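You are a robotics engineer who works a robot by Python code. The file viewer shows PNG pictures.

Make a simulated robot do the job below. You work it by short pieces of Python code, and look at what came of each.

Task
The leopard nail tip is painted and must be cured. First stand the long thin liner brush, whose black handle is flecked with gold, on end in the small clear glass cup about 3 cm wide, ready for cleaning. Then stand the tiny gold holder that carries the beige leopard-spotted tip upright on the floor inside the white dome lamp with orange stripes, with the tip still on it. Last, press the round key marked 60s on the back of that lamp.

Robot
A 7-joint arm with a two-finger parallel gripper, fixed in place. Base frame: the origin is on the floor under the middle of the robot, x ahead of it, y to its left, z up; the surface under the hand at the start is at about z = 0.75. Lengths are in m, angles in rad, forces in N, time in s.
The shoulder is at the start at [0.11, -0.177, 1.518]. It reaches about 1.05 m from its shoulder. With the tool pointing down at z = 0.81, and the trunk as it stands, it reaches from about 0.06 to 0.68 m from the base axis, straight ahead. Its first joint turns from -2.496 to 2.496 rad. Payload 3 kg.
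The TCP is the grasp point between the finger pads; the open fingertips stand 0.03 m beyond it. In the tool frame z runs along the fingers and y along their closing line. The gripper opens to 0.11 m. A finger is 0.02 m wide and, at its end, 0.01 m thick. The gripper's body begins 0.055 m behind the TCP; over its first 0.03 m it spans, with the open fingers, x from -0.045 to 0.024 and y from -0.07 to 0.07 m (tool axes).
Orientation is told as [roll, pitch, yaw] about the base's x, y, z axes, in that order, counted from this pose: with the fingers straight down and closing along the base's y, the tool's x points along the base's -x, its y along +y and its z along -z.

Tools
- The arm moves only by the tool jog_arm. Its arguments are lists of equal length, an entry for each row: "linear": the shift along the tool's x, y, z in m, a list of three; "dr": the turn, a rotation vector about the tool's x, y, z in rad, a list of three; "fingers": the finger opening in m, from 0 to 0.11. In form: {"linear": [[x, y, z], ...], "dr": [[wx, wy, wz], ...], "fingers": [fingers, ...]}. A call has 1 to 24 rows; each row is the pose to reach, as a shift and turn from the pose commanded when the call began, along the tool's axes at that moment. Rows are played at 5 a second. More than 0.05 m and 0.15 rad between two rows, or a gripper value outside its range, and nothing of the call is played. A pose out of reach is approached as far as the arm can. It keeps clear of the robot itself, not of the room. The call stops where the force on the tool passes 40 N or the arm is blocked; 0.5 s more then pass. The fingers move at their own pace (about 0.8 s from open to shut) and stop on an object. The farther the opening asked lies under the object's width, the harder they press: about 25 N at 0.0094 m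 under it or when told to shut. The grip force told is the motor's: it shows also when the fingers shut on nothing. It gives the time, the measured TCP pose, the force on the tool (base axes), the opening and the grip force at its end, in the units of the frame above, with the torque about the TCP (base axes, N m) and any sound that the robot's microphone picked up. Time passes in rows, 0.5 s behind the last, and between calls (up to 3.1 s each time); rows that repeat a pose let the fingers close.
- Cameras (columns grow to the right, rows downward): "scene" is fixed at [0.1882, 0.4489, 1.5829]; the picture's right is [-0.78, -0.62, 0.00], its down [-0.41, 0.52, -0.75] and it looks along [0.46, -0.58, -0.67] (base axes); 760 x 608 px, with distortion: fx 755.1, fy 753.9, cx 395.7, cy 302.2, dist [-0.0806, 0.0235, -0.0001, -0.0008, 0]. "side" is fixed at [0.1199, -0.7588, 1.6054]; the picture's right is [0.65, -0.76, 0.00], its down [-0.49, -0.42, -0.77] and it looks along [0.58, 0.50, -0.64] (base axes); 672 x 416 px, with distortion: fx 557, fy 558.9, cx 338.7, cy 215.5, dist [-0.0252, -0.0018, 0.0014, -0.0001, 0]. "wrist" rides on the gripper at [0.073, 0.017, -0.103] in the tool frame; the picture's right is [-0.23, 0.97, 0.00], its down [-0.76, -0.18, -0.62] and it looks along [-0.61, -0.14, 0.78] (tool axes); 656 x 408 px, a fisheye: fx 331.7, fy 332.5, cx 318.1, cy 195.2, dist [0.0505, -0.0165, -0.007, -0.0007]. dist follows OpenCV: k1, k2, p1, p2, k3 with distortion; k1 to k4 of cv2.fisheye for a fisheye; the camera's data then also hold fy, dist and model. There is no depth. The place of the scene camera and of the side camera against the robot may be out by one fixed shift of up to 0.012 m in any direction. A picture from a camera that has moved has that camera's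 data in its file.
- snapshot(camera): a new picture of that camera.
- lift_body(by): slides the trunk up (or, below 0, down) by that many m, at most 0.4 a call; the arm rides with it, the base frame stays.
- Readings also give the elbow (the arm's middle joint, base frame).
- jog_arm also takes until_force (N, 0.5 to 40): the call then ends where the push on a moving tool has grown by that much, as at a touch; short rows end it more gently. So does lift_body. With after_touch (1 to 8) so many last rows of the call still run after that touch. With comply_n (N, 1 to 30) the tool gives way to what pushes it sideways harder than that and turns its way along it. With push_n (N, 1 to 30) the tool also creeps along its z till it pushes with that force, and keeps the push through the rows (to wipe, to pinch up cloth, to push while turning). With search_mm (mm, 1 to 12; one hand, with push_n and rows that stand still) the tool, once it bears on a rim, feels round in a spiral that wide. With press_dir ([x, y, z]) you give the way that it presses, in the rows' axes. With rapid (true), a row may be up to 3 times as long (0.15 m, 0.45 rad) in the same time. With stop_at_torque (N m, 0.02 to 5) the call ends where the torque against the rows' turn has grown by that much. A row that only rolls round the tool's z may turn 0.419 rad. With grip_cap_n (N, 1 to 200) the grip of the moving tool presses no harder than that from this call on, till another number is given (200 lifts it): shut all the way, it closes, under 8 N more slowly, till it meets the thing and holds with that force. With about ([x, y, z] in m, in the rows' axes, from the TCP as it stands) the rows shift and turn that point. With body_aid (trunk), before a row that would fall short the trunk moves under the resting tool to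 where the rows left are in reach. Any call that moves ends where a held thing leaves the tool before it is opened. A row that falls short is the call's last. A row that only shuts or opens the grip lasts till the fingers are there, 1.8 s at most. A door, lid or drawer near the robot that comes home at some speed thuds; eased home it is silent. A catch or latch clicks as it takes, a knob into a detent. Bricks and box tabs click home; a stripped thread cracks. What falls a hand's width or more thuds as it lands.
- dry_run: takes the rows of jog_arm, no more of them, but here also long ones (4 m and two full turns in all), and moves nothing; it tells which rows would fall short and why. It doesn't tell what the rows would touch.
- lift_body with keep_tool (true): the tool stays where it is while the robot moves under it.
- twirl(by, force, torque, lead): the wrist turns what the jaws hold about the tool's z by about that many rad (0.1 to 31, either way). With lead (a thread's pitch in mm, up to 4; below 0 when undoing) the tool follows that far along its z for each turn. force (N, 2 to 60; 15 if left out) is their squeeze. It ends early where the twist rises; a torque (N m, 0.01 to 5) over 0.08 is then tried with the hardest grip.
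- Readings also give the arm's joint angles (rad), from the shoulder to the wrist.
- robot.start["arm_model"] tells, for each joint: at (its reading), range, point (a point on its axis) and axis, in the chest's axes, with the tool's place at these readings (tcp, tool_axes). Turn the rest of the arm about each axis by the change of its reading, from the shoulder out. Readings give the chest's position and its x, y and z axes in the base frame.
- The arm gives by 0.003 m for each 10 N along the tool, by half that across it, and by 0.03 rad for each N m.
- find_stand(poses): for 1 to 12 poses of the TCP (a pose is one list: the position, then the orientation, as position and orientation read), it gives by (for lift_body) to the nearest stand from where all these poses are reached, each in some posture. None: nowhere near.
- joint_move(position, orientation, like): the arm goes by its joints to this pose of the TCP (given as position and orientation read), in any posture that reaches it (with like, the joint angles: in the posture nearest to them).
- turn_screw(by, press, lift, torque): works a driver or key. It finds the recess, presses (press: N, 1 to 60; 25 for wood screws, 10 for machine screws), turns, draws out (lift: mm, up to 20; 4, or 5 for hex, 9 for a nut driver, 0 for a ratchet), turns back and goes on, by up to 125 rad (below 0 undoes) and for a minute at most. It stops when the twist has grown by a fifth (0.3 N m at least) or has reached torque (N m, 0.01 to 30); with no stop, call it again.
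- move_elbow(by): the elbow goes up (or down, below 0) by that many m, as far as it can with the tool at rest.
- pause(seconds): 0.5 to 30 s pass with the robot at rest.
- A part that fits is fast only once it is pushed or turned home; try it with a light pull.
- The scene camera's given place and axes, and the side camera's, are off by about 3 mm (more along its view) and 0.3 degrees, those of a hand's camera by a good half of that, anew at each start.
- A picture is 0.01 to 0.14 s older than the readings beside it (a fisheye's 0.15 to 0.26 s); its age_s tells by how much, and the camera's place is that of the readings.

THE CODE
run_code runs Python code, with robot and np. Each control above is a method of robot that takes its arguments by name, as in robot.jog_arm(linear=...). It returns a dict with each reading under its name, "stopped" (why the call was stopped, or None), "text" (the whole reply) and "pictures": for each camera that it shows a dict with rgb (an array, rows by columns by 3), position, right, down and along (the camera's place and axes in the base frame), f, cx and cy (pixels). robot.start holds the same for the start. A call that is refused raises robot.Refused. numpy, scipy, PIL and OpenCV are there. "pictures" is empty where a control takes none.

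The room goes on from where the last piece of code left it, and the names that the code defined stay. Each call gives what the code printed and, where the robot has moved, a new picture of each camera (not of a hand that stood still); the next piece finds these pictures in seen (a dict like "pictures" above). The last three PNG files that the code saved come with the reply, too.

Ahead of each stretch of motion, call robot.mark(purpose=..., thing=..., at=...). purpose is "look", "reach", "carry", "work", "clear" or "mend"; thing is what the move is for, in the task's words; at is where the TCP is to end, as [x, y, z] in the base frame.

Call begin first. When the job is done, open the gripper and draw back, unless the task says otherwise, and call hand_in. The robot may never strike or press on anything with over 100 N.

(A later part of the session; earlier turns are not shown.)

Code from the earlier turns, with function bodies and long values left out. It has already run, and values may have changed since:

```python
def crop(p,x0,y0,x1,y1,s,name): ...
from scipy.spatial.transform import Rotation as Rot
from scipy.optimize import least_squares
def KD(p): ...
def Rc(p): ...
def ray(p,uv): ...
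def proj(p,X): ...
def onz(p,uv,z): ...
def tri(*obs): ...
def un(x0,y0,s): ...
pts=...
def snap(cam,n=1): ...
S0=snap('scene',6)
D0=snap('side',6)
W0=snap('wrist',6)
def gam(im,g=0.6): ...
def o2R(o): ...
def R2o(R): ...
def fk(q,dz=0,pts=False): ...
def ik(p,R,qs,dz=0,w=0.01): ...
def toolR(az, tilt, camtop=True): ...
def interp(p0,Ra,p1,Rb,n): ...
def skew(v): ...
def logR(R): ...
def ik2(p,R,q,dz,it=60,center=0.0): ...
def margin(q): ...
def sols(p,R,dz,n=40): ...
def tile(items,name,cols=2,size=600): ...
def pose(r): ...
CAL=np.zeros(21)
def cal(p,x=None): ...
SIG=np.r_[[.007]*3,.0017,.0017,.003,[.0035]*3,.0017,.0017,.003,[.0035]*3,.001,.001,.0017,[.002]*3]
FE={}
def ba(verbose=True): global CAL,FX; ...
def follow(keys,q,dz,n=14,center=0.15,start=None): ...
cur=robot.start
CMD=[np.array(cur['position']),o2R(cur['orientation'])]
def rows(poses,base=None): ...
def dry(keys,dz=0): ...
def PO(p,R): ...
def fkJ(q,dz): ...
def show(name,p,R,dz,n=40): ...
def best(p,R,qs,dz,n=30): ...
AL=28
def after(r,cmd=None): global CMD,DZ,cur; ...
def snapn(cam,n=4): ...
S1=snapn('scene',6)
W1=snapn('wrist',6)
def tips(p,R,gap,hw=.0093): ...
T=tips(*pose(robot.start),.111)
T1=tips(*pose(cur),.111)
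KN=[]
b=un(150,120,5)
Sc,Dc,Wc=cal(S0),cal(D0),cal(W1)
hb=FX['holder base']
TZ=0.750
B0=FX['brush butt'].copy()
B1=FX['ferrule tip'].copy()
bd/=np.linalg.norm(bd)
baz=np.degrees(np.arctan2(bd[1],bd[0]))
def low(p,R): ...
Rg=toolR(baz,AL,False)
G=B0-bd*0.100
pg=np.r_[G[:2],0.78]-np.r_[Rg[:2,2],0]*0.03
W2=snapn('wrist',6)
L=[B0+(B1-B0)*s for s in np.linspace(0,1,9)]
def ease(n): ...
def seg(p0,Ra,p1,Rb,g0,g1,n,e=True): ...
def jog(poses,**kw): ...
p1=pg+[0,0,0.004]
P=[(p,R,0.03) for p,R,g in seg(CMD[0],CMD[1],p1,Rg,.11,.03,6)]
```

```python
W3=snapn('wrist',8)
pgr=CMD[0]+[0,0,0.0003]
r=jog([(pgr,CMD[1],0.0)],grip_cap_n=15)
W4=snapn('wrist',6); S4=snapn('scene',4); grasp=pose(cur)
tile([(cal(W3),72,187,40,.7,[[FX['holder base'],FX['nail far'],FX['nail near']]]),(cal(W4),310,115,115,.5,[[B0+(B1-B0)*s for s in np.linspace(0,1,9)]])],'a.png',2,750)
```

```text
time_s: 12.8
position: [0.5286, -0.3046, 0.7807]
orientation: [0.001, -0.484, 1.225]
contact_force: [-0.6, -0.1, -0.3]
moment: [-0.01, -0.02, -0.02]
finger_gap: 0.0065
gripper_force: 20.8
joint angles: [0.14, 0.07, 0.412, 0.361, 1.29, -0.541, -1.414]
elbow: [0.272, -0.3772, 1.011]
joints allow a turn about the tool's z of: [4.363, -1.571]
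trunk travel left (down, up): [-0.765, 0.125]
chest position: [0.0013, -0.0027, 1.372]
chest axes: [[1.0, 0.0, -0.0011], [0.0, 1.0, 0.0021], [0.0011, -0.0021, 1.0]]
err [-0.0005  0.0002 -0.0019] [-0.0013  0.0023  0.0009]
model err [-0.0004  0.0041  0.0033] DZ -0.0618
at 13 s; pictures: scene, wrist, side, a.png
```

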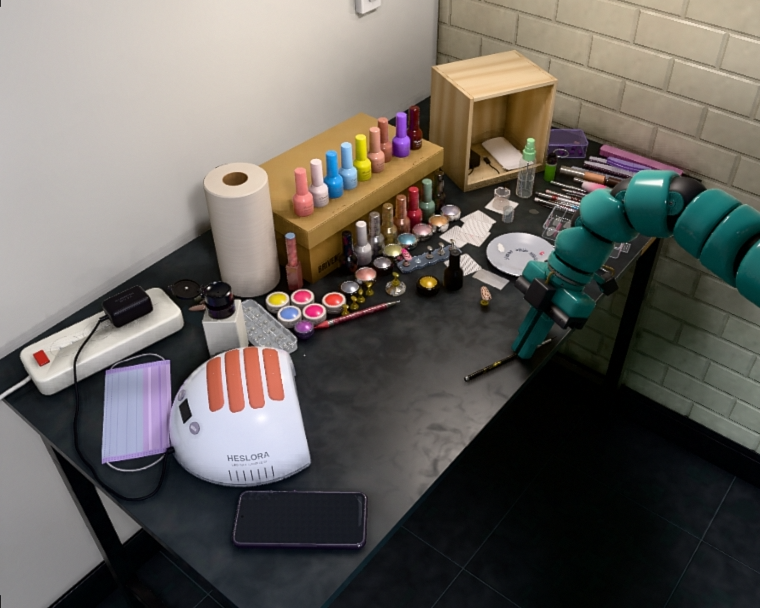

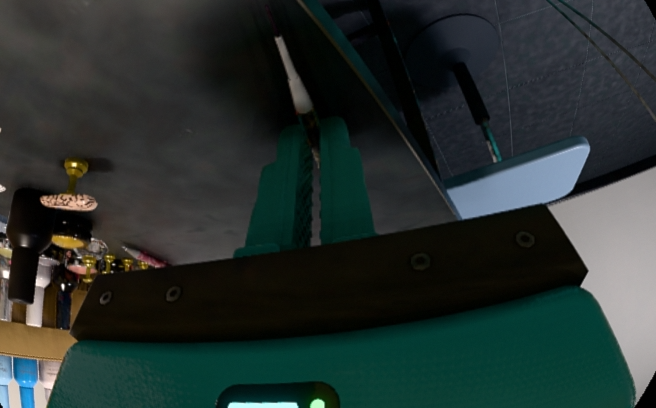

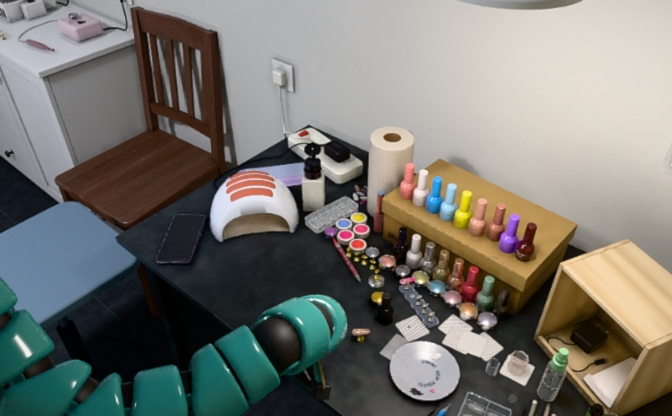

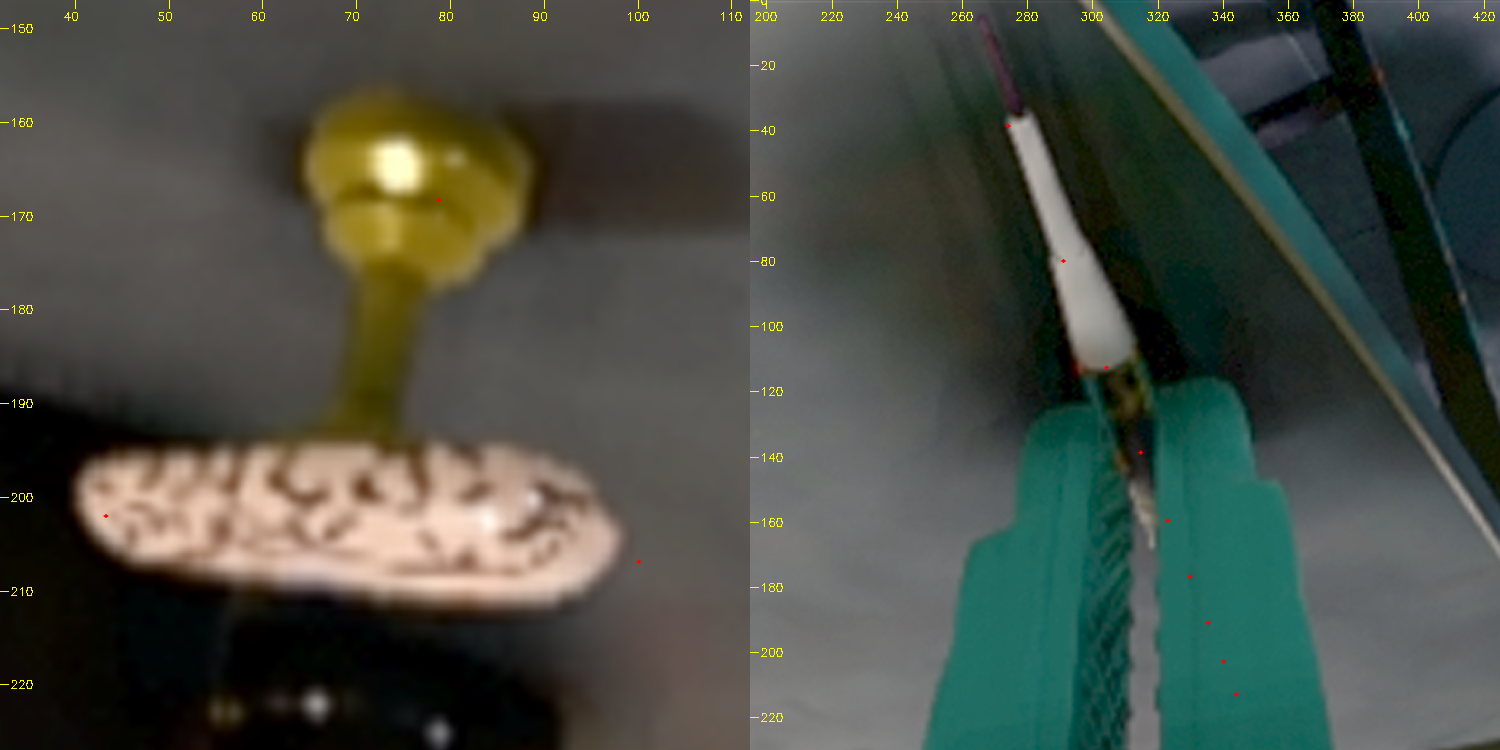

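```python
TZ=0.7505
pG=np.array([0.5289,-0.3046,0.7817]); RG=Rg.copy(); CMD=[pG.copy(),RG.copy()]
print(logR(grasp[1]@RG.T))
bt_dir=RG.T@bd; bt_dir[1]=0; bt_dir/=np.linalg.norm(bt_dir)
butt_t=RG.T@(np.r_[(B0+bd*0.003)[:2],TZ+0.004]-pG); butt_t[1]=0
print(bt_dir,butt_t)
CUP=FX['cup rim'].copy()
from scipy.interpolate import CubicSpline, PchipInterpolator
def spline(keys,n,g,ts=None):
    # keys: list of (p,R); one flowing path with eased ends
    Pk=np.array([k[0] for k in keys]); Ra=keys[0][1]
    V=np.array([Rot.from_matrix(k[1]@Ra.T).as_rotvec() for k in keys])
    if ts is None:
        d=np.maximum(np.linalg.norm(np.diff(Pk,axis=0),axis=1)/.05,np.linalg.norm(np.diff(V,axis=0),axis=1)/.15); ts=np.r_[0,np.cumsum(d)]/d.sum()
    fp=PchipInterpolator(ts,Pk); fv=PchipInterpolator(ts,V)
    k=np.arange(n)+.5; v=np.minimum(1,np.minimum(k,n-k)/3); s=np.cumsum(v)/v.sum()
    gs=g if np.ndim(g) else [g]*n
    return [(fp(x),Rot.from_rotvec(fv(x)).as_matrix()@Ra,gg) for x,gg in zip(s,gs)]
def check(P,extra=None,every=2):
    q=np.array(cur['joint angles']); pp,RR=CMD; ms=0;mr=0
    for i,(p,R,g) in enumerate(P):
        ms=max(ms,np.linalg.norm(p-pp)); mr=max(mr,np.linalg.norm(logR(R@RR.T))); pp,RR=p,R
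        q,e=ik2(p,R,q,DZ,center=0.05)
        if i%every==every-1 or i==len(P)-1: print(i,p,np.round(q,2),'e%.3f m%.2f'%(e,margin(q)),extra(p,R) if extra else '')
    print('max step %.3f %.3f'%(ms,mr)); print(robot.dry_run(**rows(P))['text'])
HD=-35
Rv=toolR(HD,90-AL); print('butt dir',Rv@bt_dir)
look_butt=CUP+[-0.055,0.095,0.045]
pl=look_butt-Rv@butt_t
rv=Rot.from_matrix(Rv@RG.T).as_rotvec(); Rs=lambda s:Rot.from_rotvec(rv*s).as_matrix()@RG
K=[(pG,RG),(pG+[0.002,-0.004,0.035],Rs(0.02)),(np.array([0.575,-0.39,0.885]),Rs(0.42)),(pl,Rv)]
P=spline(K,22,0.0)
check(P,lambda p,R:('butt',p+R@butt_t))
```

```text
[-0.0041  0.0024  0.0003]
[-0.8829  0.      0.4695] [-0.0907  0.      0.079 ]
butt dir [-0.  0. -1.]
1 [ 0.5301 -0.307   0.8079] [ 0.17  0.08  0.43  0.38  1.32 -0.56 -1.39] e0.000 m0.36 ('butt', array([ 0.5686, -0.1968,  0.7789]))
3 [ 0.5363 -0.3198  0.8388] [ 0.19  0.08  0.46  0.41  1.31 -0.58 -1.37] e0.000 m0.32 ('butt', array([ 0.569 , -0.2107,  0.7999]))
5 [ 0.5473 -0.3422  0.8588] [ 0.18  0.09  0.49  0.43  1.23 -0.58 -1.44] e0.000 m0.28 ('butt', array([ 0.5708, -0.2382,  0.803 ]))
7 [ 0.5611 -0.3679  0.8729] [ 0.16  0.09  0.51  0.45  1.11 -0.57 -1.54] e0.000 m0.24 ('butt', array([ 0.576 , -0.2746,  0.7985]))
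9 [ 0.5762 -0.3916  0.8861] [ 0.14  0.09  0.52  0.47  0.97 -0.56 -1.66] e0.000 m0.22 ('butt', array([ 0.5857, -0.3124,  0.7961]))
11 [ 0.5931 -0.4129  0.8998] [ 0.13  0.08  0.52  0.47  0.83 -0.54 -1.77] e0.000 m0.21 ('butt', array([ 0.6   , -0.3494,  0.7979]))
13 [ 0.6128 -0.4338  0.9126] [ 0.1   0.07  0.52  0.47  0.68 -0.51 -1.91] e0.000 m0.23 ('butt', array([ 0.6195, -0.388 ,  0.8016]))
15 [ 0.635  -0.4544  0.9242] [ 0.07  0.07  0.5   0.46  0.52 -0.46 -2.05] e0.000 m0.25 ('butt', array([ 0.644 , -0.4275,  0.8073]))
17 [ 0.6596 -0.4746  0.9343] [ 0.03  0.07  0.48  0.43  0.38 -0.4  -2.19] e0.000 m0.30 ('butt', array([ 0.6732, -0.467 ,  0.815 ]))
19 [ 0.6841 -0.4928  0.942 ] [ 0.    0.08  0.46  0.4   0.26 -0.33 -2.33] e0.000 m0.34 ('butt', array([ 0.7037, -0.5024,  0.8237]))
21 [ 0.6934 -0.4994  0.9444] [ 0.    0.08  0.44  0.38  0.21 -0.3  -2.39] e0.000 m0.38 ('butt', array([ 0.7157, -0.515 ,  0.8272]))
max step 0.020 0.124
every row is in reach
at 13 s; pictures: scene, wrist, side
```

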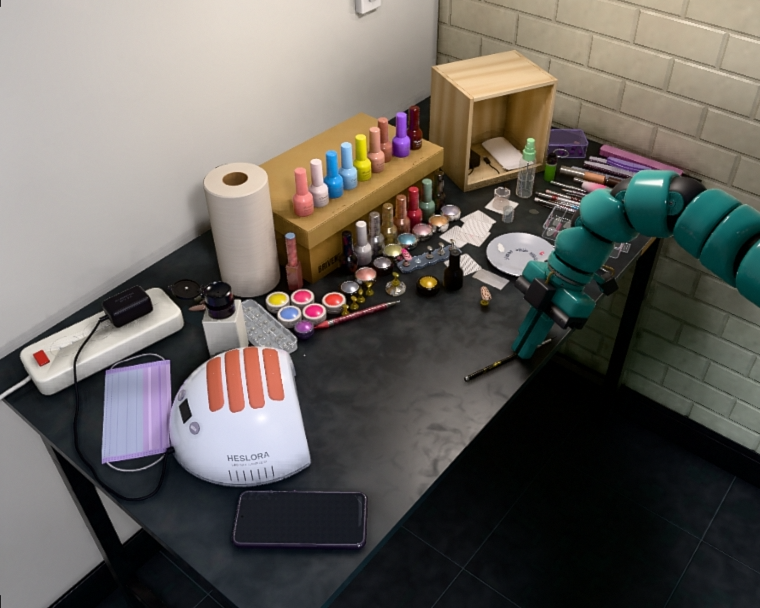

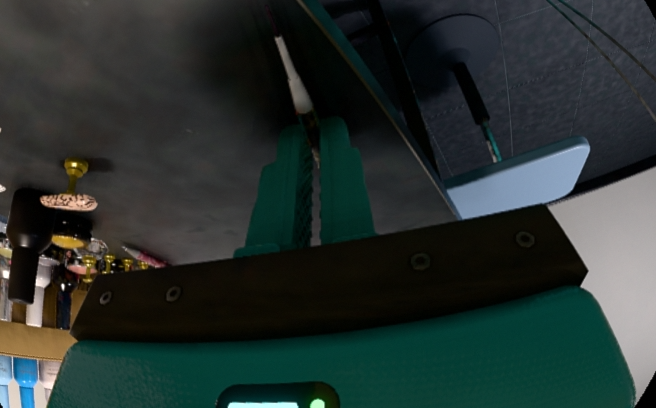

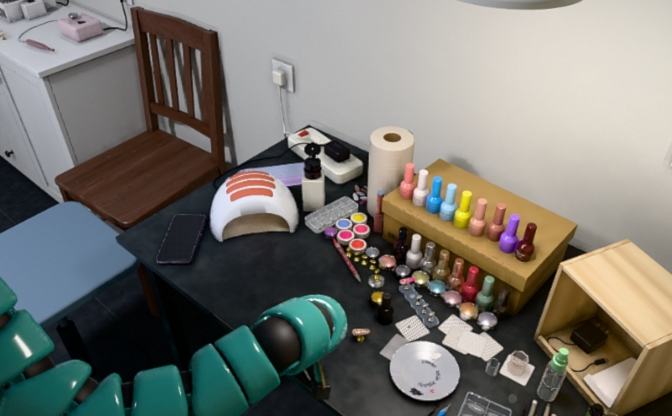

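```python
robot.mark(purpose='carry',thing='liner brush',at=(CUP-[0,0,0.024]-Rv@butt_t).tolist())
r=jog(P)
W5=snapn('wrist',8); S5=snapn('scene',6); D5=snapn('side',6)
p,R=CMD; L=[p+R@(butt_t-bt_dir*s) for s in (0,0.05,0.1,0.164)]
uv=proj(cal(W5),CUP)[0]; us=proj(cal(S5),L[1])[0]; ud=proj(cal(D5),L[1])[0]
tile([(cal(W5),uv[0],uv[1]+8,45,.8,[[CUP]]),(cal(S5),us[0],us[1]-10,55,.7,[L]),(cal(D5),ud[0],ud[1]-10,55,.7,[L])],'a.png',2,750)
```

```text
time_s: 17.8
position: [0.6947, -0.4986, 0.9441]
orientation: [0.004, 1.085, 2.533]
contact_force: [0.0, 0.1, 0.4]
moment: [0.04, 0.03, -0.01]
finger_gap: 0.0065
gripper_force: 20.6
joint angles: [-0.12, 0.058, 0.531, 0.367, 0.279, -0.288, -2.251]
elbow: [0.3078, -0.3685, 1.0501]
joints allow a turn about the tool's z of: [6.283, -0.873]
trunk travel left (down, up): [-0.765, 0.125]
chest position: [0.0023, -0.0021, 1.372]
chest axes: [[1.0, 0.0, -0.0013], [0.0, 1.0, 0.0022], [0.0013, -0.0022, 1.0]]
err [ 0.0013  0.0008 -0.0003] [-0.0032 -0.0013 -0.0013]
model err [-0.0024  0.0031  0.0004] DZ -0.0618
at 18 s; pictures: scene, wrist, side, a.png
```

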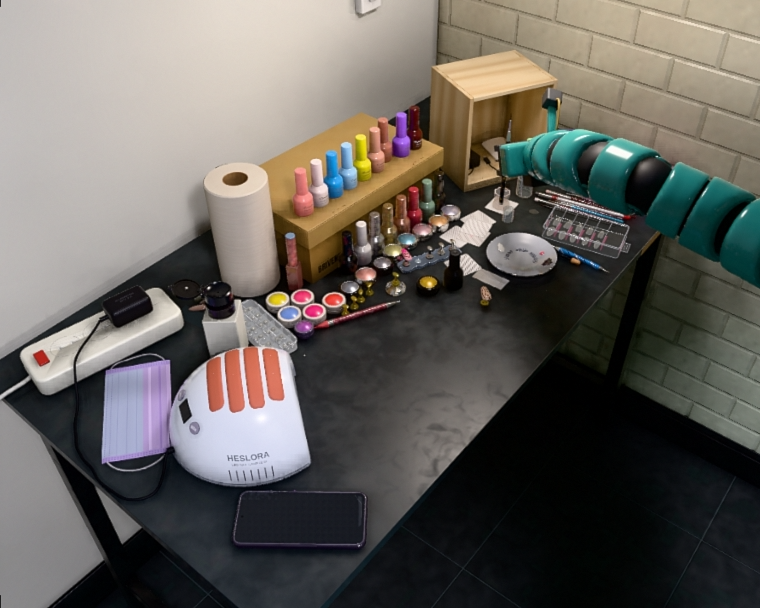

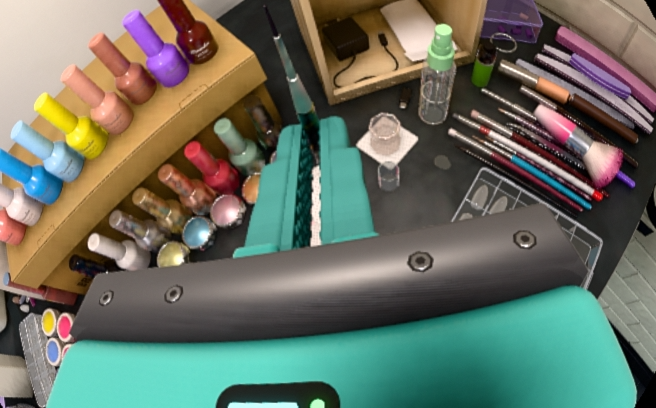

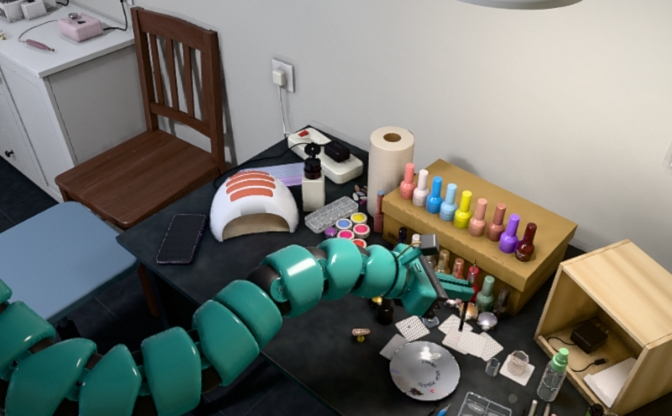

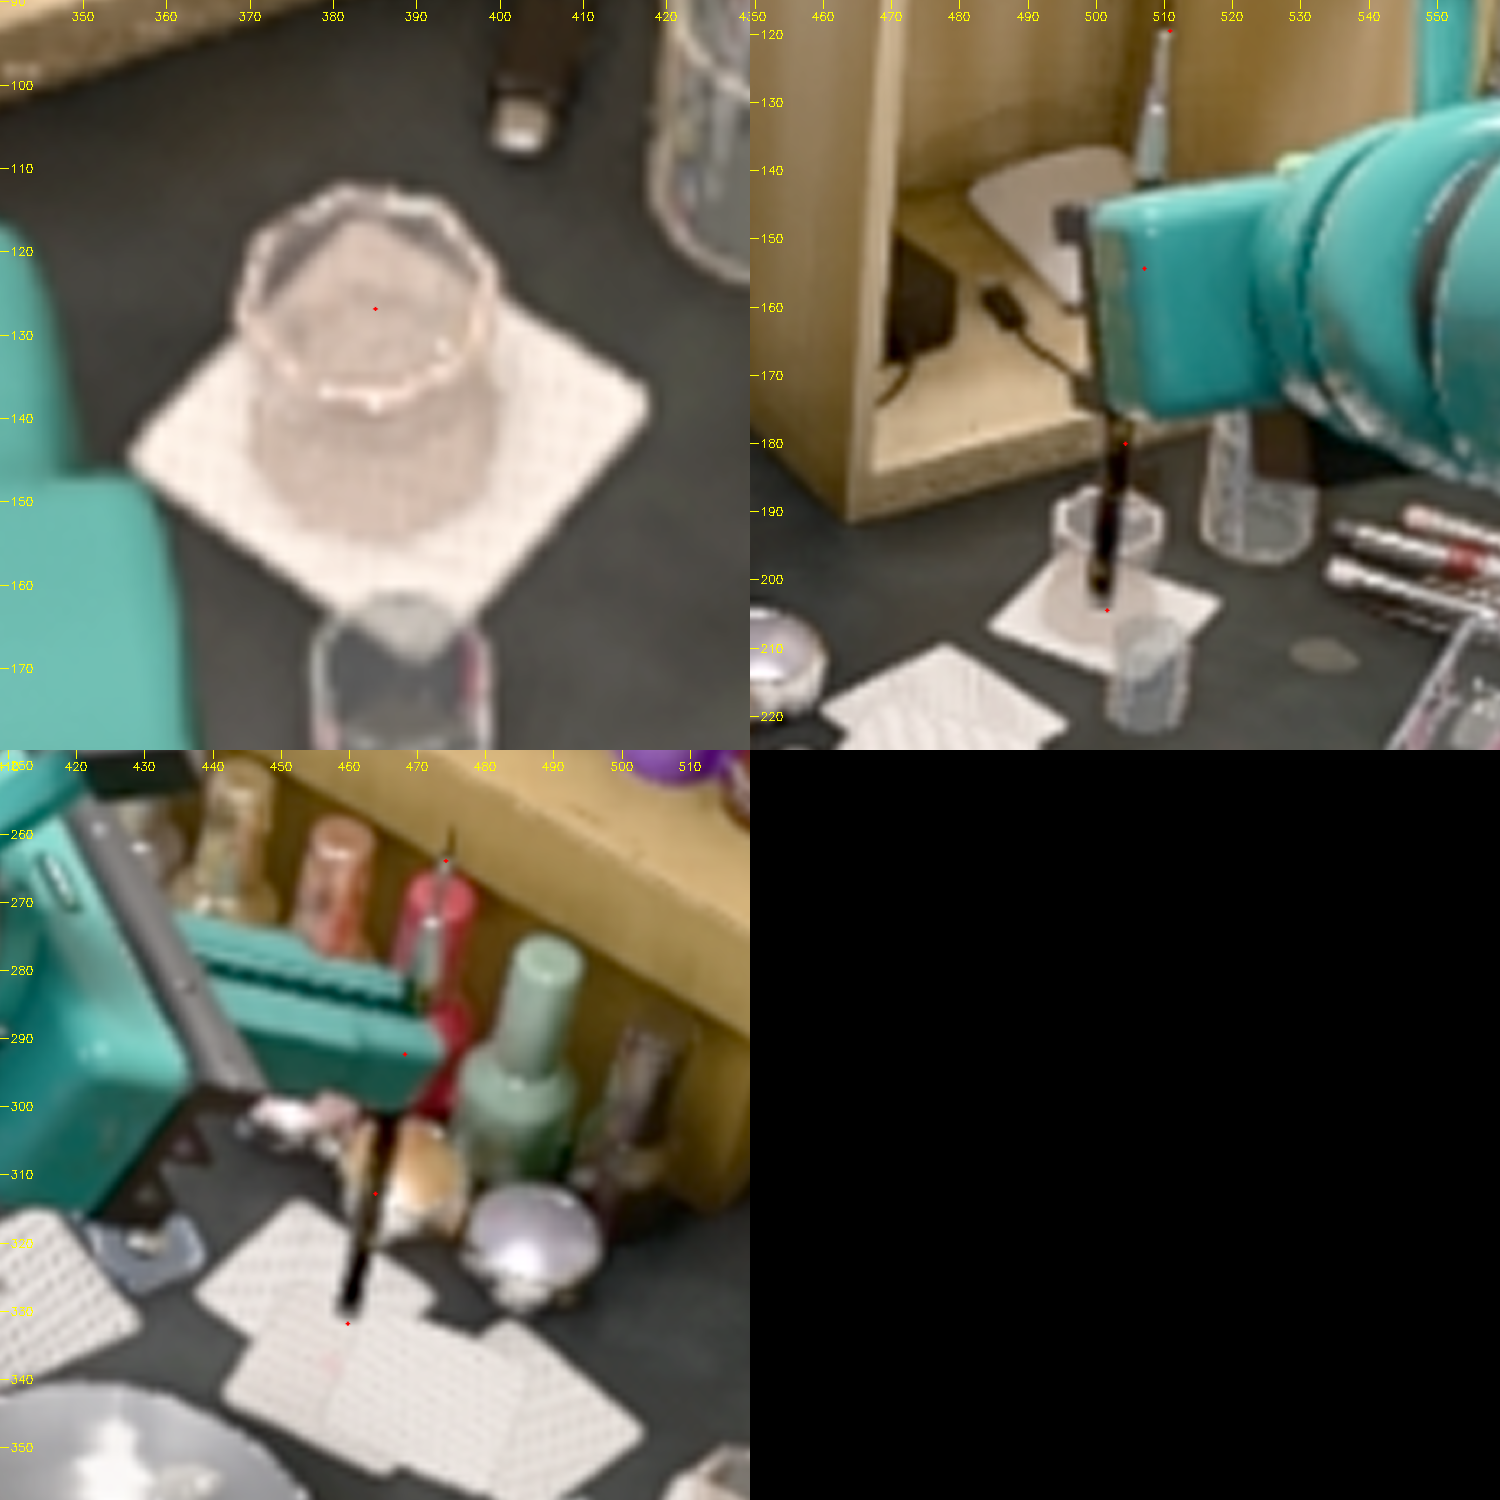

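```python
NOISE={}
def cal(p,x=None,nz=None):
    x=CAL if x is None else x
    q=dict(p); R=Rc(p); k={'scene':3,'side':9,'wrist':15}[p['name']]
    d=x[k:k+6].copy()
    if p['name']=='wrist': d=d+(NOISE.get(id(p),0) if nz is None else nz)
    pos=np.array(p['position'])+R@d[:3]+(x[:3] if p['name']!='wrist' else 0)
    R=R@Rot.from_rotvec(d[3:]).as_matrix()
    q.update(position=pos,right=R[:,0],down=R[:,1],along=R[:,2]); return q
ZK={}
def ba(verbose=True):
    global CAL,FX
    names=list(FE); X0=np.array([tri(*[(cal(p),u) for p,u in FE[n]])[0] for n in names])
    ws=list({id(p):p for n in names for p,u in FE[n] if p['name']=='wrist'}); nw=len(ws)
    def f(x):
        nz=x[21:21+6*nw].reshape(-1,6); X=x[21+6*nw:].reshape(-1,3); C={}
        r=[x[:21]/SIG,(nz/np.array([.0008]*3+[.002]*3)).ravel()]
        def cc(p):
            if id(p) not in C: C[id(p)]=cal(p,x[:21],nz[ws.index(id(p))] if id(p) in ws else np.zeros(6))
            return C[id(p)]
        for p,uv,Xk,s in KN: r.append((proj(cal(p,x[:21],np.zeros(6)),Xk)[0]-uv)/s)
        for n,Xn in zip(names,X):
            for p,uv in FE[n]: r.append((proj(cc(p),Xn)[0]-uv)/0.6)
            if n in ZK: r.append([(Xn[2]-ZK[n])/0.0007])
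        return np.concatenate(r)
    r=least_squares(f,np.r_[CAL,np.zeros(6*nw),X0.ravel()],x_scale=0.002,loss='soft_l1',f_scale=2,max_nfev=25)
    CAL=r.x[:21]; FX=dict(zip(names,r.x[21+6*nw:].reshape(-1,3)))
    for w,v in zip(ws,r.x[21:21+6*nw].reshape(-1,6)): NOISE[w]=v
    print('shift',CAL[:3],'wrist',CAL[15:])
    if verbose:
        print('known res',[np.round(proj(cal(p),X)[0]-uv,1).tolist() for p,uv,X,s in KN])
        for n in names: print(n,FX[n],[np.round(proj(cal(p),FX[n])[0]-uv,1).tolist() for p,uv in FE[n]])
FE['cup rim']=[(S0,(501.8,191.6)),(D0,(519.5,356.9)),(W0,pts['cup rim'][2]),(W5,(384.3,125))]
FE['padA']=[(S0,(484.2,206.8)),(W5,(355.3,144.6))]
FE['padB']=[(S0,(518.4,203.6)),(W5,(418.3,138.6)),(D0,(525.2,385.6))]
FE['holder base']+= [(W2,(117,103.8)),(W3,(76.5,166))]
FE['nail far']+=[(W3,(40,199.5))]; FE['nail near']+=[(W2,(136,131)),(W3,(98.3,204))]
FE['brush butt'].append((W2,(341,161)))
ZK={'brush butt':0.7547,'ferrule tip':0.7547}
p,R=CMD
KN+=[(S5,(500.6,203.6),p+R@(butt_t-bt_dir*0.001),1.0),(D5,(459.8,330.8),p+R@(butt_t-bt_dir*0.001),1.0),(S5,(510.2,119.5),p+R@(butt_t-bt_dir*0.164),1.0),(D5,(474.3,264),p+R@(butt_t-bt_dir*0.164),1.0)]
ba()
CUP=FX['cup rim'].copy(); Wc=cal(W5)
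rim=[(381,112),(393,113.5),(399.5,122),(399.5,130),(394,136.5),(385,139),(375.5,137),(368.8,128),(370.5,118.5)]
for u in rim: X=onz(Wc,u,CUP[2])-CUP; print(np.round(X[:2],4),'r %.4f az %.0f'%(np.hypot(*X[:2]),np.degrees(np.arctan2(X[1],X[0]))))
print('inner',np.linalg.norm(onz(Wc,(371.3,126),CUP[2])-onz(Wc,(397.3,124),CUP[2])))
print('bottom',onz(Wc,(385,142.5),0.752),np.linalg.norm(onz(Wc,(370,142),.752)-onz(Wc,(400,141),.752)))
```

```text
shift [-0.0021  0.0037 -0.0077] wrist [ 0.0012  0.0005  0.0008  0.0003 -0.      0.0005]
known res [[-0.2, 1.0], [-0.4, 0.2], [0.5, -0.6], [-0.9, -0.8], [-0.1, 0.0], [0.6, -0.2], [-0.3, 0.3], [0.2, 0.0], [0.2, -0.8], [0.7, 0.9], [-2.1, -0.6], [-2.6, 1.6], [-0.4, 1.0], [0.7, 0.5], [0.4, -0.7], [1.0, 0.9], [1.0, 0.5], [-0.2, 0.6], [0.5, 0.2], [-0.3, -0.1]]
brush butt [ 0.5685 -0.1975  0.755 ] [[0.2, 0.1], [-0.5, -0.5], [0.1, 0.1], [-0.0, 0.1], [-0.2, -0.4]]
ferrule tip [ 0.5138 -0.3489  0.7545] [[-0.5, -0.2], [-0.1, 0.1], [-0.6, -0.3]]
holder base [ 0.6411 -0.3572  0.7516] [[0.0, -0.5], [0.1, -0.1], [0.3, 0.0], [0.1, -0.1], [0.0, -0.3], [0.0, 0.2]]
red tip [ 0.75   -0.2697  0.756 ] [[-0.6, 0.1], [0.3, -0.1], [-0.7, -0.4]]
plate white [ 0.694  -0.4892  0.7592] [[0.1, 0.1], [-0.0, 0.0], [0.0, 0.2]]
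cup rim [ 0.7711 -0.6109  0.7819] [[-0.2, -0.2], [0.3, 0.1], [-0.2, 0.2], [-0.0, 0.3]]
key1 [0.7564 0.1393 0.8253] [[0.5, 0.2], [0.3, 0.4]]
stripe1a [0.6896 0.0468 0.8443] [[0.3, -0.3], [0.1, -0.0], [0.4, -0.1]]
switch [1.0593 0.1807 0.7903] [[0.0, 0.1], [0.1, -0.1]]
spray [ 0.757  -0.6735  0.8699] [[-0.0, -0.1], [-0.0, 0.1]]
plate red [ 0.6306 -0.5225  0.7573] [[0.0, 0.1], [0.0, -0.1]]
lampL [0.6461 0.0532 0.7506] [[-0.3, -0.3], [0.0, 0.4], [0.4, -0.1]]
lampR [ 0.7732 -0.0494  0.7509] [[-0.3, 0.1], [-0.2, 0.0]]
nail far [ 0.6531 -0.3703  0.7712] [[0.3, 0.4], [0.2, 0.2], [-0.5, 0.0], [0.4, 0.1]]
nail near [ 0.6299 -0.3448  0.7727] [[-0.1, -0.3], [0.1, -0.1], [0.0, 0.1], [-0.2, -0.1]]
padA [ 0.792  -0.5867  0.751 ] [[-0.1, -0.1], [0.1, 0.0]]
padB [ 0.7486 -0.6396  0.7484] [[-0.5, -0.0], [0.3, -0.1], [-0.2, 0.1]]
[ 0.0136 -0.0097] r 0.0167 az -36
[ 0.0033 -0.0164] r 0.0167 az -79
[-0.0084 -0.0131] r 0.0155 az -123
[-0.0147 -0.006 ] r 0.0159 az -158
[-0.0158  0.0032] r 0.0161 az 169
[-0.0114  0.0111] r 0.0159 az 136
[-0.003   0.0157] r 0.0160 az 101
[0.0091 0.0126] r 0.0155 az 54
[0.0159 0.0032] r 0.0162 az 12
inner 0.0257264791355586
bottom [ 0.77   -0.6097  0.752 ] 0.03192152605759505
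at 18 s; pictures: none, as the robot has not moved
```

```python
CUP=np.array([0.7708,-0.6105,0.782])
def hv(a): return np.array([np.cos(np.radians(a)),np.sin(np.radians(a)),0])
LEAN=24; ld=hv(HD+90)
Rl=Rot.from_rotvec(-np.radians(LEAN)*hv(HD)).as_matrix()@Rv
u=Rl@bt_dir; print('down dir',u,'lean dir',ld)
cross=CUP+ld*0.004
def at_depth(h): return cross+u*(h/-u[2])-Rl@butt_t
ph=at_depth(-0.012)
P=spline([(CMD[0],CMD[1]),((CMD[0]+ph)/2+[0,0,0.006],Rot.from_rotvec(-np.radians(LEAN/2)*hv(HD)).as_matrix()@Rv),(ph,Rl)],9,0.0)
check(P+[(at_depth(0.012),Rl,0),(at_depth(0.028),Rl,0)],lambda p,R:('butt',p+R@butt_t))
pe=at_depth(0.026)
print([np.round(pe+Rl@np.array([x,y,z]),3).tolist() for x in(-.045,.024) for y in(-.07,.07) for z in (-.055,)])
```

```text
down dir [-0.2333 -0.3332 -0.9135] lean dir [0.5736 0.8192 0.    ]
1 [ 0.7031 -0.5048  0.9419] [-0.12  0.08  0.5   0.35  0.24 -0.29 -2.35] e0.000 m0.26 ('butt', array([ 0.7223, -0.5249,  0.8248]))
3 [ 0.73   -0.5197  0.932 ] [-0.19  0.13  0.45  0.29  0.11 -0.26 -2.51] e0.000 m0.35 ('butt', array([ 0.7406, -0.552 ,  0.8165]))
5 [ 0.7593 -0.536   0.9166] [-0.2   0.19  0.39  0.2  -0.13 -0.21 -2.62] e0.000 m0.38 ('butt', array([ 0.7608, -0.5813,  0.8051]))
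7 [ 0.7788 -0.5468  0.9029] [-0.14  0.25  0.31  0.13 -0.45 -0.17 -2.58] e0.000 m0.42 ('butt', array([ 0.7744, -0.6005,  0.7953]))
9 [ 0.7751 -0.557   0.8771] [-0.03  0.27  0.25  0.1  -0.69 -0.14 -2.43] e0.000 m0.57 ('butt', array([ 0.77  , -0.6116,  0.77  ]))
10 [ 0.771  -0.5628  0.8611] [ 0.05  0.28  0.2   0.09 -0.87 -0.12 -2.31] e0.000 m0.69 ('butt', array([ 0.7659, -0.6174,  0.754 ]))
max step 0.026 0.070
every row is in reach
[[0.748, -0.474, 0.822], [0.675, -0.579, 0.879], [0.789, -0.473, 0.878], [0.715, -0.577, 0.934]]
at 18 s; pictures: scene, wrist, side
```

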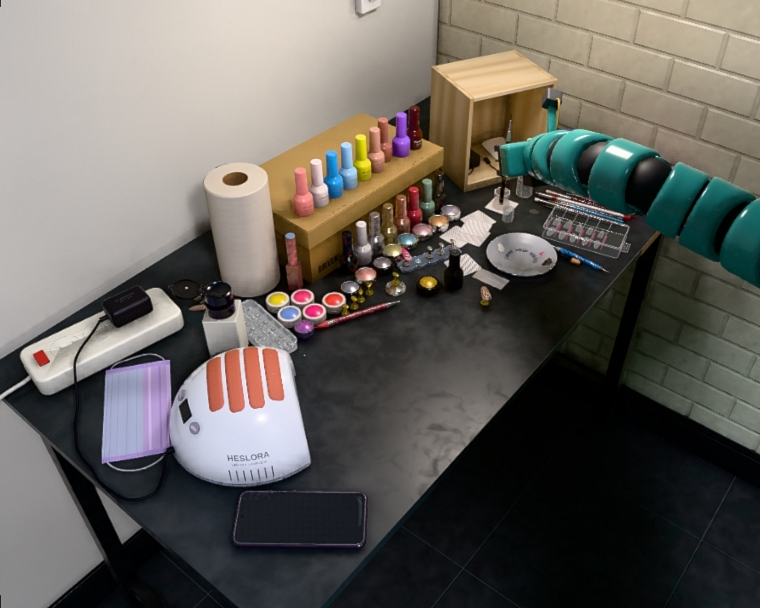

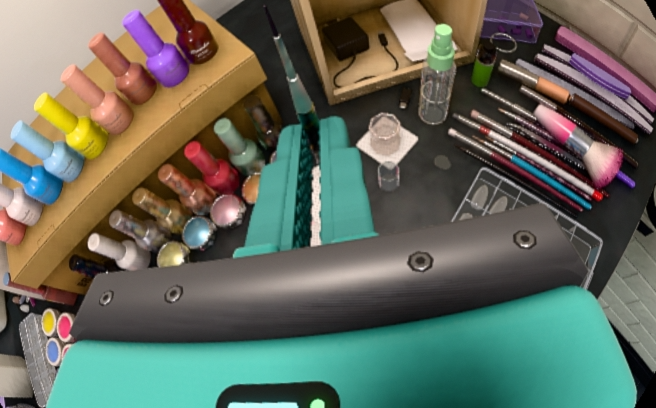

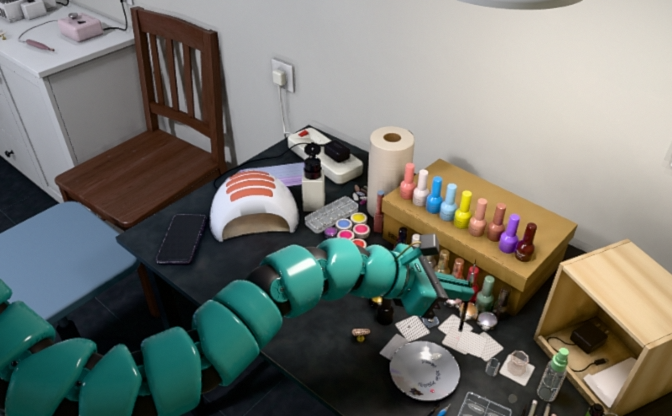

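```python
r=jog(P)
W6=snapn('wrist',4); S6=snapn('scene',6); D6=snapn('side',6)
p,R=CMD; L=[p+R@(butt_t-bt_dir*s) for s in (0,0.02,0.05,0.1,0.164)]
ring=[CUP+0.0125*hv(a) for a in range(0,360,30)]
tile([(cal(S6),501,186,28,.7,[L,ring]),(cal(D6),518,350,28,.7,[L,ring])],'a.png',2,750)
```

```text
time_s: 20.7
position: [0.7821, -0.5476, 0.9004]
orientation: [0.765, 0.935, -3.096]
contact_force: [0.1, -0.1, -0.2]
moment: [-0.02, -0.01, -0.05]
finger_gap: 0.0065
gripper_force: 20.8
joint angles: [-0.264, 0.276, 0.372, 0.077, -0.522, -0.127, -2.473]
elbow: [0.4531, -0.2875, 1.0646]
joints allow a turn about the tool's z of: [5.585, -2.094]
trunk travel left (down, up): [-0.765, 0.125]
chest position: [0.0033, -0.0029, 1.3747]
chest axes: [[1.0, -0.0001, -0.002], [0.0001, 1.0, 0.002], [0.002, -0.002, 1.0]]
err [ 0.0009  0.0006 -0.0007] [-0.0038  0.0032 -0.0015]
model err [-0.0027  0.0009  0.0035] DZ -0.0591
at 21 s; pictures: scene, wrist, side, a.png
```

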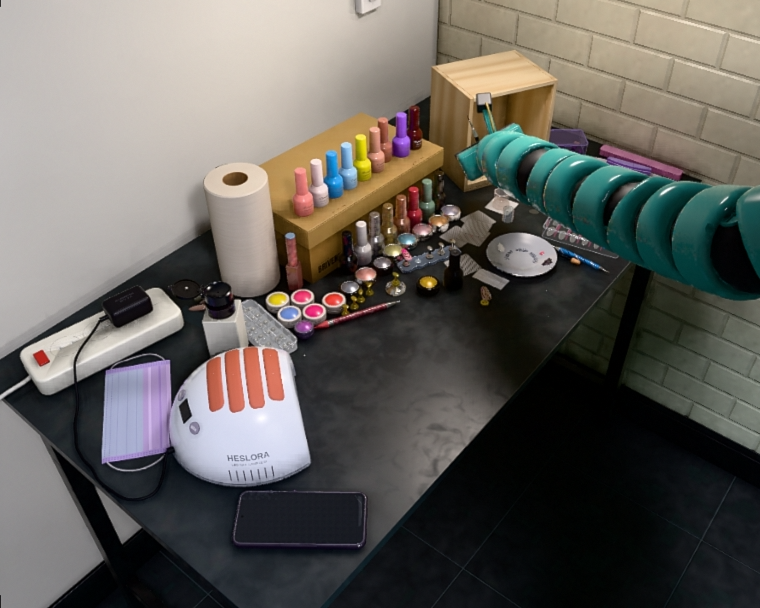

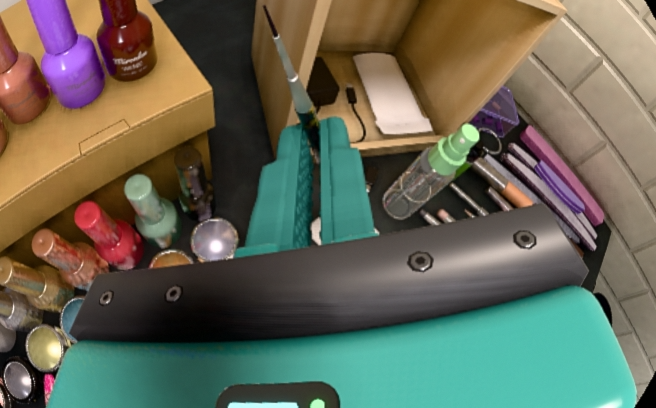

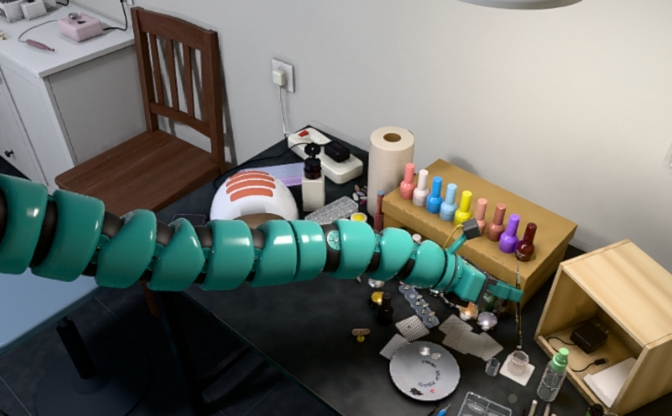

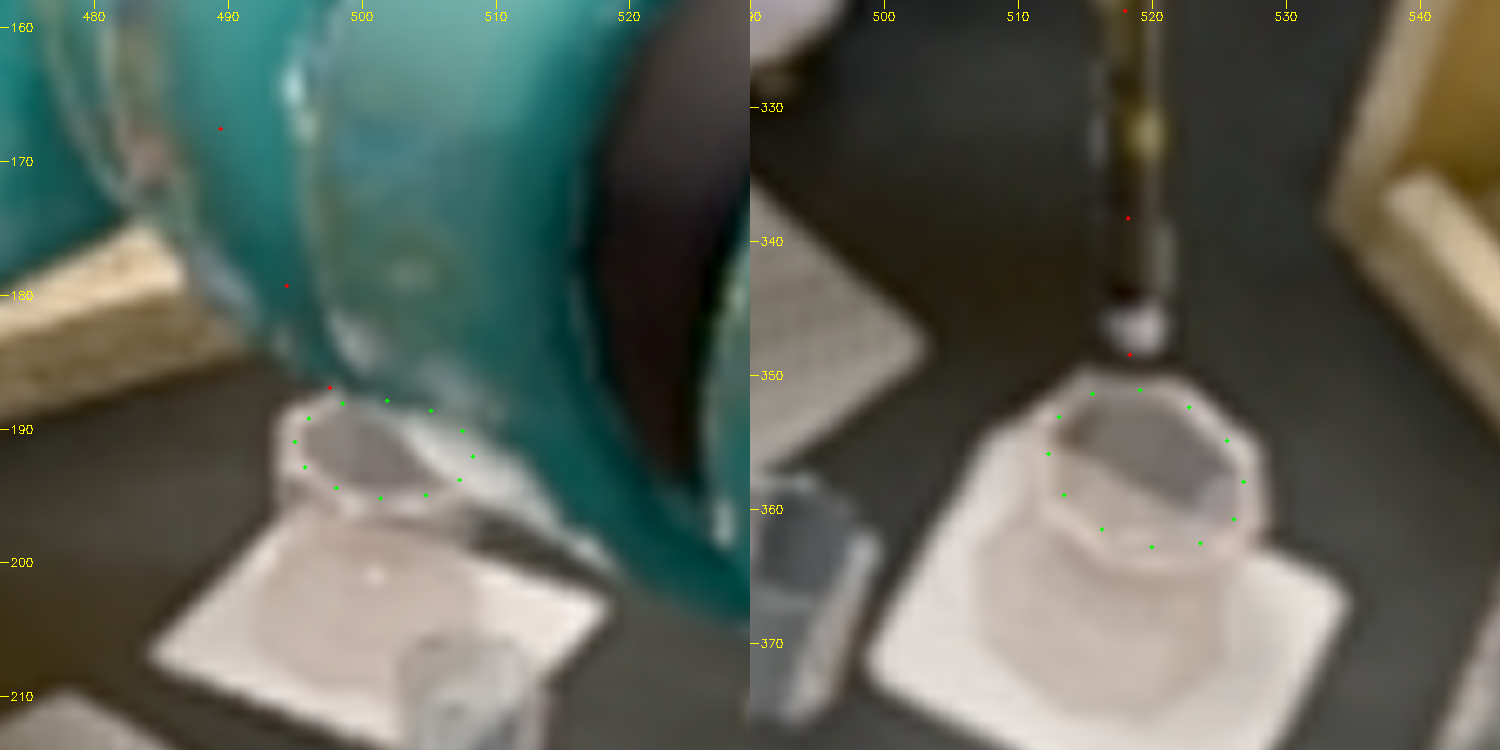

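```python
hs=[-0.009,-0.005,-0.001,0.003,0.007,0.010,0.0125,0.0145,0.016,0.0175,0.019,0.0202,0.0214,0.0226,0.0238,0.025,0.026,0.027,0.028,0.029,0.030,0.031]
r=jog([(at_depth(h),Rl,0.0) for h in hs],until_force=1.3)
p,R=pose(cur); print('butt',p+R@butt_t,(p+R@butt_t-CUP)@ld)
D7=snapn('side',6); S7=snapn('scene',6)
L=[p+R@(butt_t-bt_dir*s) for s in (0,0.02,0.05,0.1,0.164)]
tile([(cal(S7),501,196,28,.7,[L,ring]),(cal(D7),518,356,28,.7,[L,ring])],'a.png',2,750)
```

```text
time_s: 23.7
position: [0.7755, -0.5575, 0.8723]
orientation: [0.765, 0.935, -3.095]
contact_force: [-0.3, 0.3, 0.8]
moment: [-0.01, 0.01, -0.04]
finger_gap: 0.0065
gripper_force: 20.6
joint angles: [-0.058, 0.274, 0.262, 0.091, -0.761, -0.124, -2.351]
elbow: [0.4496, -0.3039, 1.0422]
joints allow a turn about the tool's z of: [5.411, -2.094]
trunk travel left (down, up): [-0.766, 0.124]
chest position: [0.0032, -0.003, 1.3747]
chest axes: [[1.0, 0.0, -0.0019], [0.0, 1.0, 0.002], [0.0019, -0.002, 1.0]]
stopped in row 12: the force on the tool changed by as much as was asked; the commanded pose now lies on the row's line, as far along as the tool got
err [0.0053 0.0064 0.0142] [-0.0038  0.0032 -0.0005]
model err [-0.0025 -0.0002  0.0034] DZ -0.0591
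butt [ 0.7701 -0.6125  0.7655] -0.002094803770761019
at 24 s; pictures: scene, wrist, side, a.png
```

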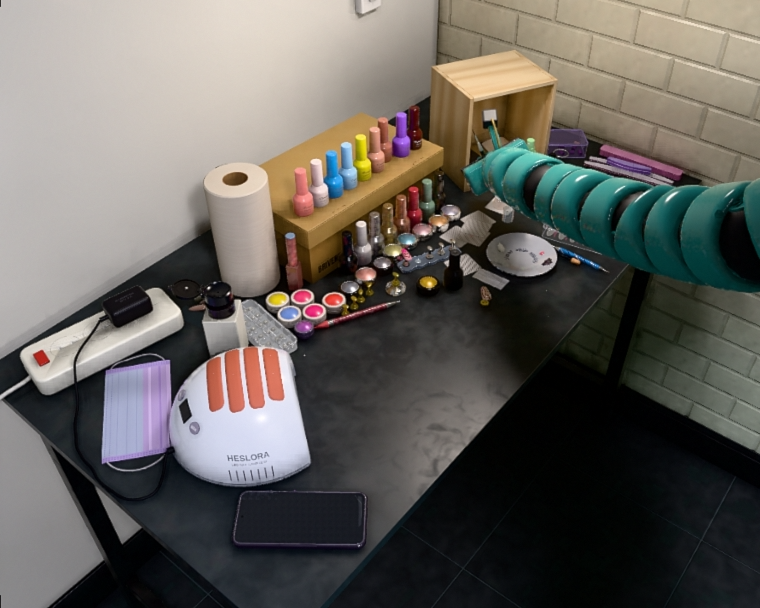

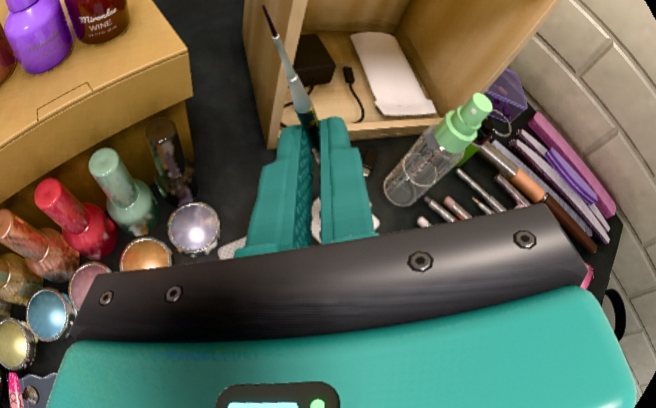

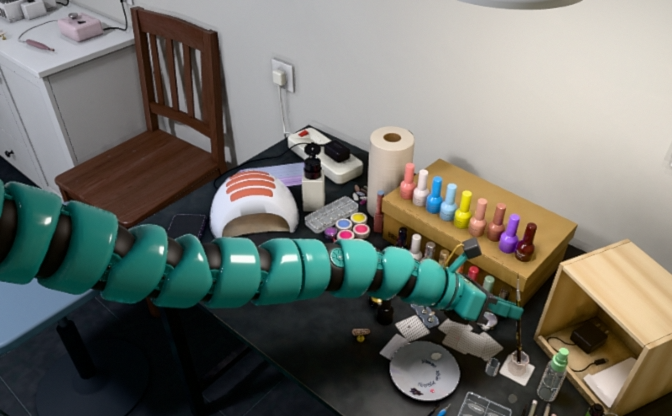

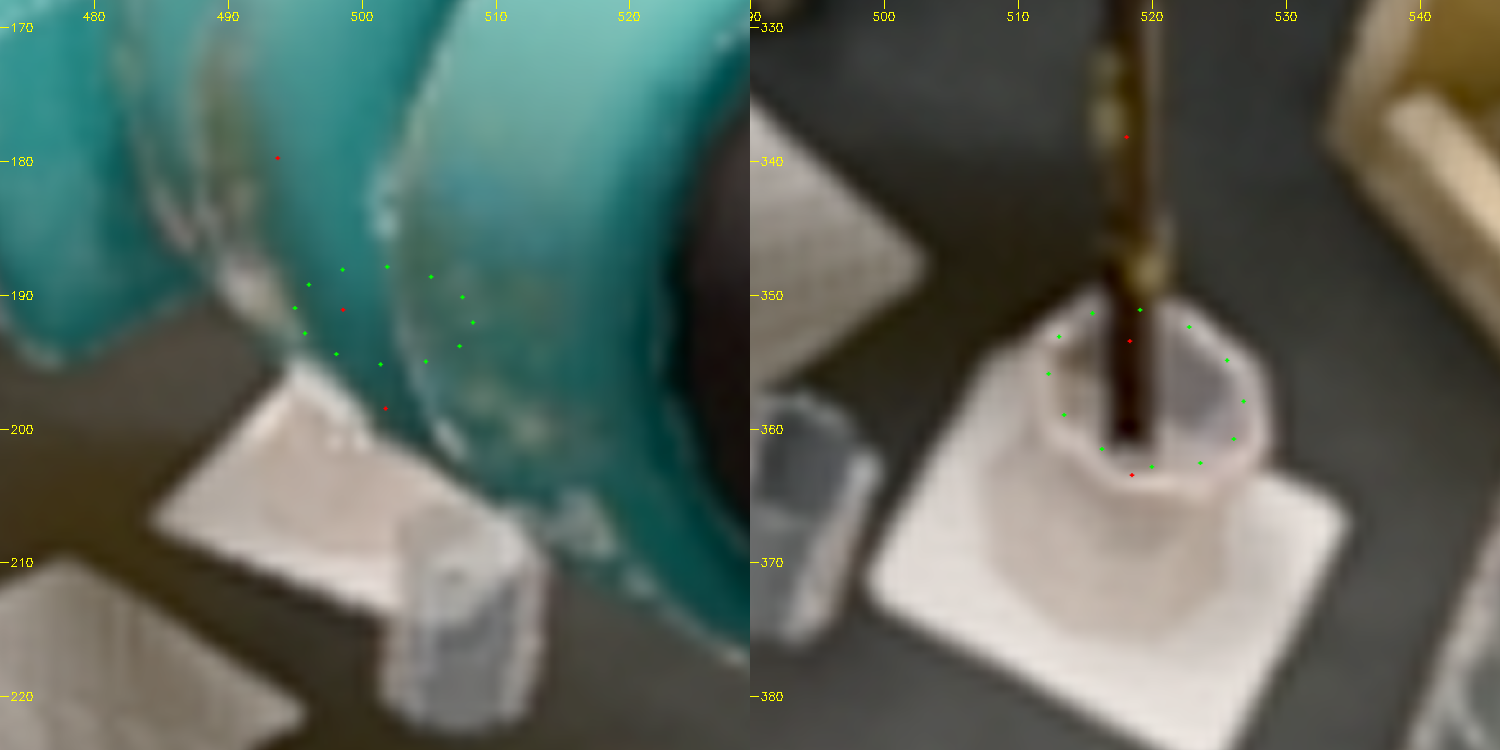

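```python
Wa,Wb=cal(W5),cal(W6); W7=snapn('wrist',4); Wd=cal(W7); Sc,Dc=cal(S0),cal(D0)
obs={'green':[(Sc,(427,181.5)),(Dc,(489.3,278.5)),(Wb,(139,186))],
'red':[(Sc,(413.3,189)),(Dc,(473.6,269)),(Wb,(88,213))],
'dark':[(Sc,(438.7,173)),(Dc,(504,291)),(Wb,(187,155))],
'silver pot':[(Sc,(450.5,210.5)),(Dc,(487.3,319)),(Wb,(214,238))],
'orange pot':[(Sc,(438.6,220)),(Dc,(468,309.5))],
'shoebox corner':[(Sc,(443,147)),(Dc,(525,279)),(Wb,(213,92))]}
for k,v in obs.items(): print(k,*tri(*v))
pb=np.array([0.7701,-0.6128,0.7655])
for LE in (32,38):
    R2=Rot.from_rotvec(-np.radians(LE)*hv(HD)).as_matrix()@Rv
    p2=pb-ld*0.002-R2@butt_t
    print(LE,p2,'body',[np.round(p2+R2@np.array([x,y,z]),3).tolist() for x in(-.045,) for y in(-.07,.07) for z in (-.055,-.11)])
    for g in (.03,.05,.07): print(' gap',g,[np.round(p2+R2@np.array([x,-(g/2+t),z]),3).tolist() for x,t,z in[(-.01,.01,.03),(.01,.01,.03),(-.01,.017,.0)]])
print(R2[:,1])
```

```text
green [ 0.8608 -0.4929  0.8281] [0.0007 0.0001 0.0006]
red [ 0.8644 -0.4573  0.8283] [0.0001 0.0006 0.0006]
dark [ 0.8595 -0.5285  0.8262] [0.002  0.0056 0.0038]
silver pot [ 0.8255 -0.5204  0.7643] [0.001  0.0004 0.0013]
orange pot [ 0.8219 -0.4802  0.7657] [0.001 0.001]
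shoebox corner [ 0.8693 -0.5547  0.8648] [0.0025 0.0023 0.0006]
32 [ 0.7823 -0.548   0.8649] body [[0.755, -0.465, 0.816], [0.723, -0.426, 0.838], [0.687, -0.563, 0.89], [0.655, -0.524, 0.912]]
 gap 0.03 [[0.805, -0.553, 0.832], [0.818, -0.551, 0.847], [0.791, -0.527, 0.84]]
 gap 0.05 [[0.81, -0.546, 0.827], [0.823, -0.544, 0.842], [0.796, -0.52, 0.835]]
 gap 0.07 [[0.815, -0.539, 0.822], [0.828, -0.537, 0.837], [0.801, -0.513, 0.83]]
38 [ 0.7881 -0.5397  0.8578] body [[0.758, -0.462, 0.804], [0.727, -0.421, 0.824], [0.694, -0.552, 0.89], [0.664, -0.511, 0.91]]
 gap 0.03 [[0.809, -0.548, 0.824], [0.823, -0.544, 0.838], [0.796, -0.521, 0.831]]
 gap 0.05 [[0.814, -0.541, 0.818], [0.828, -0.538, 0.832], [0.8, -0.514, 0.825]]
 gap 0.07 [[0.818, -0.535, 0.812], [0.832, -0.531, 0.826], [0.805, -0.508, 0.819]]
[-0.452  -0.6455  0.6157]
at 24 s; pictures: none, as the robot has not moved
```

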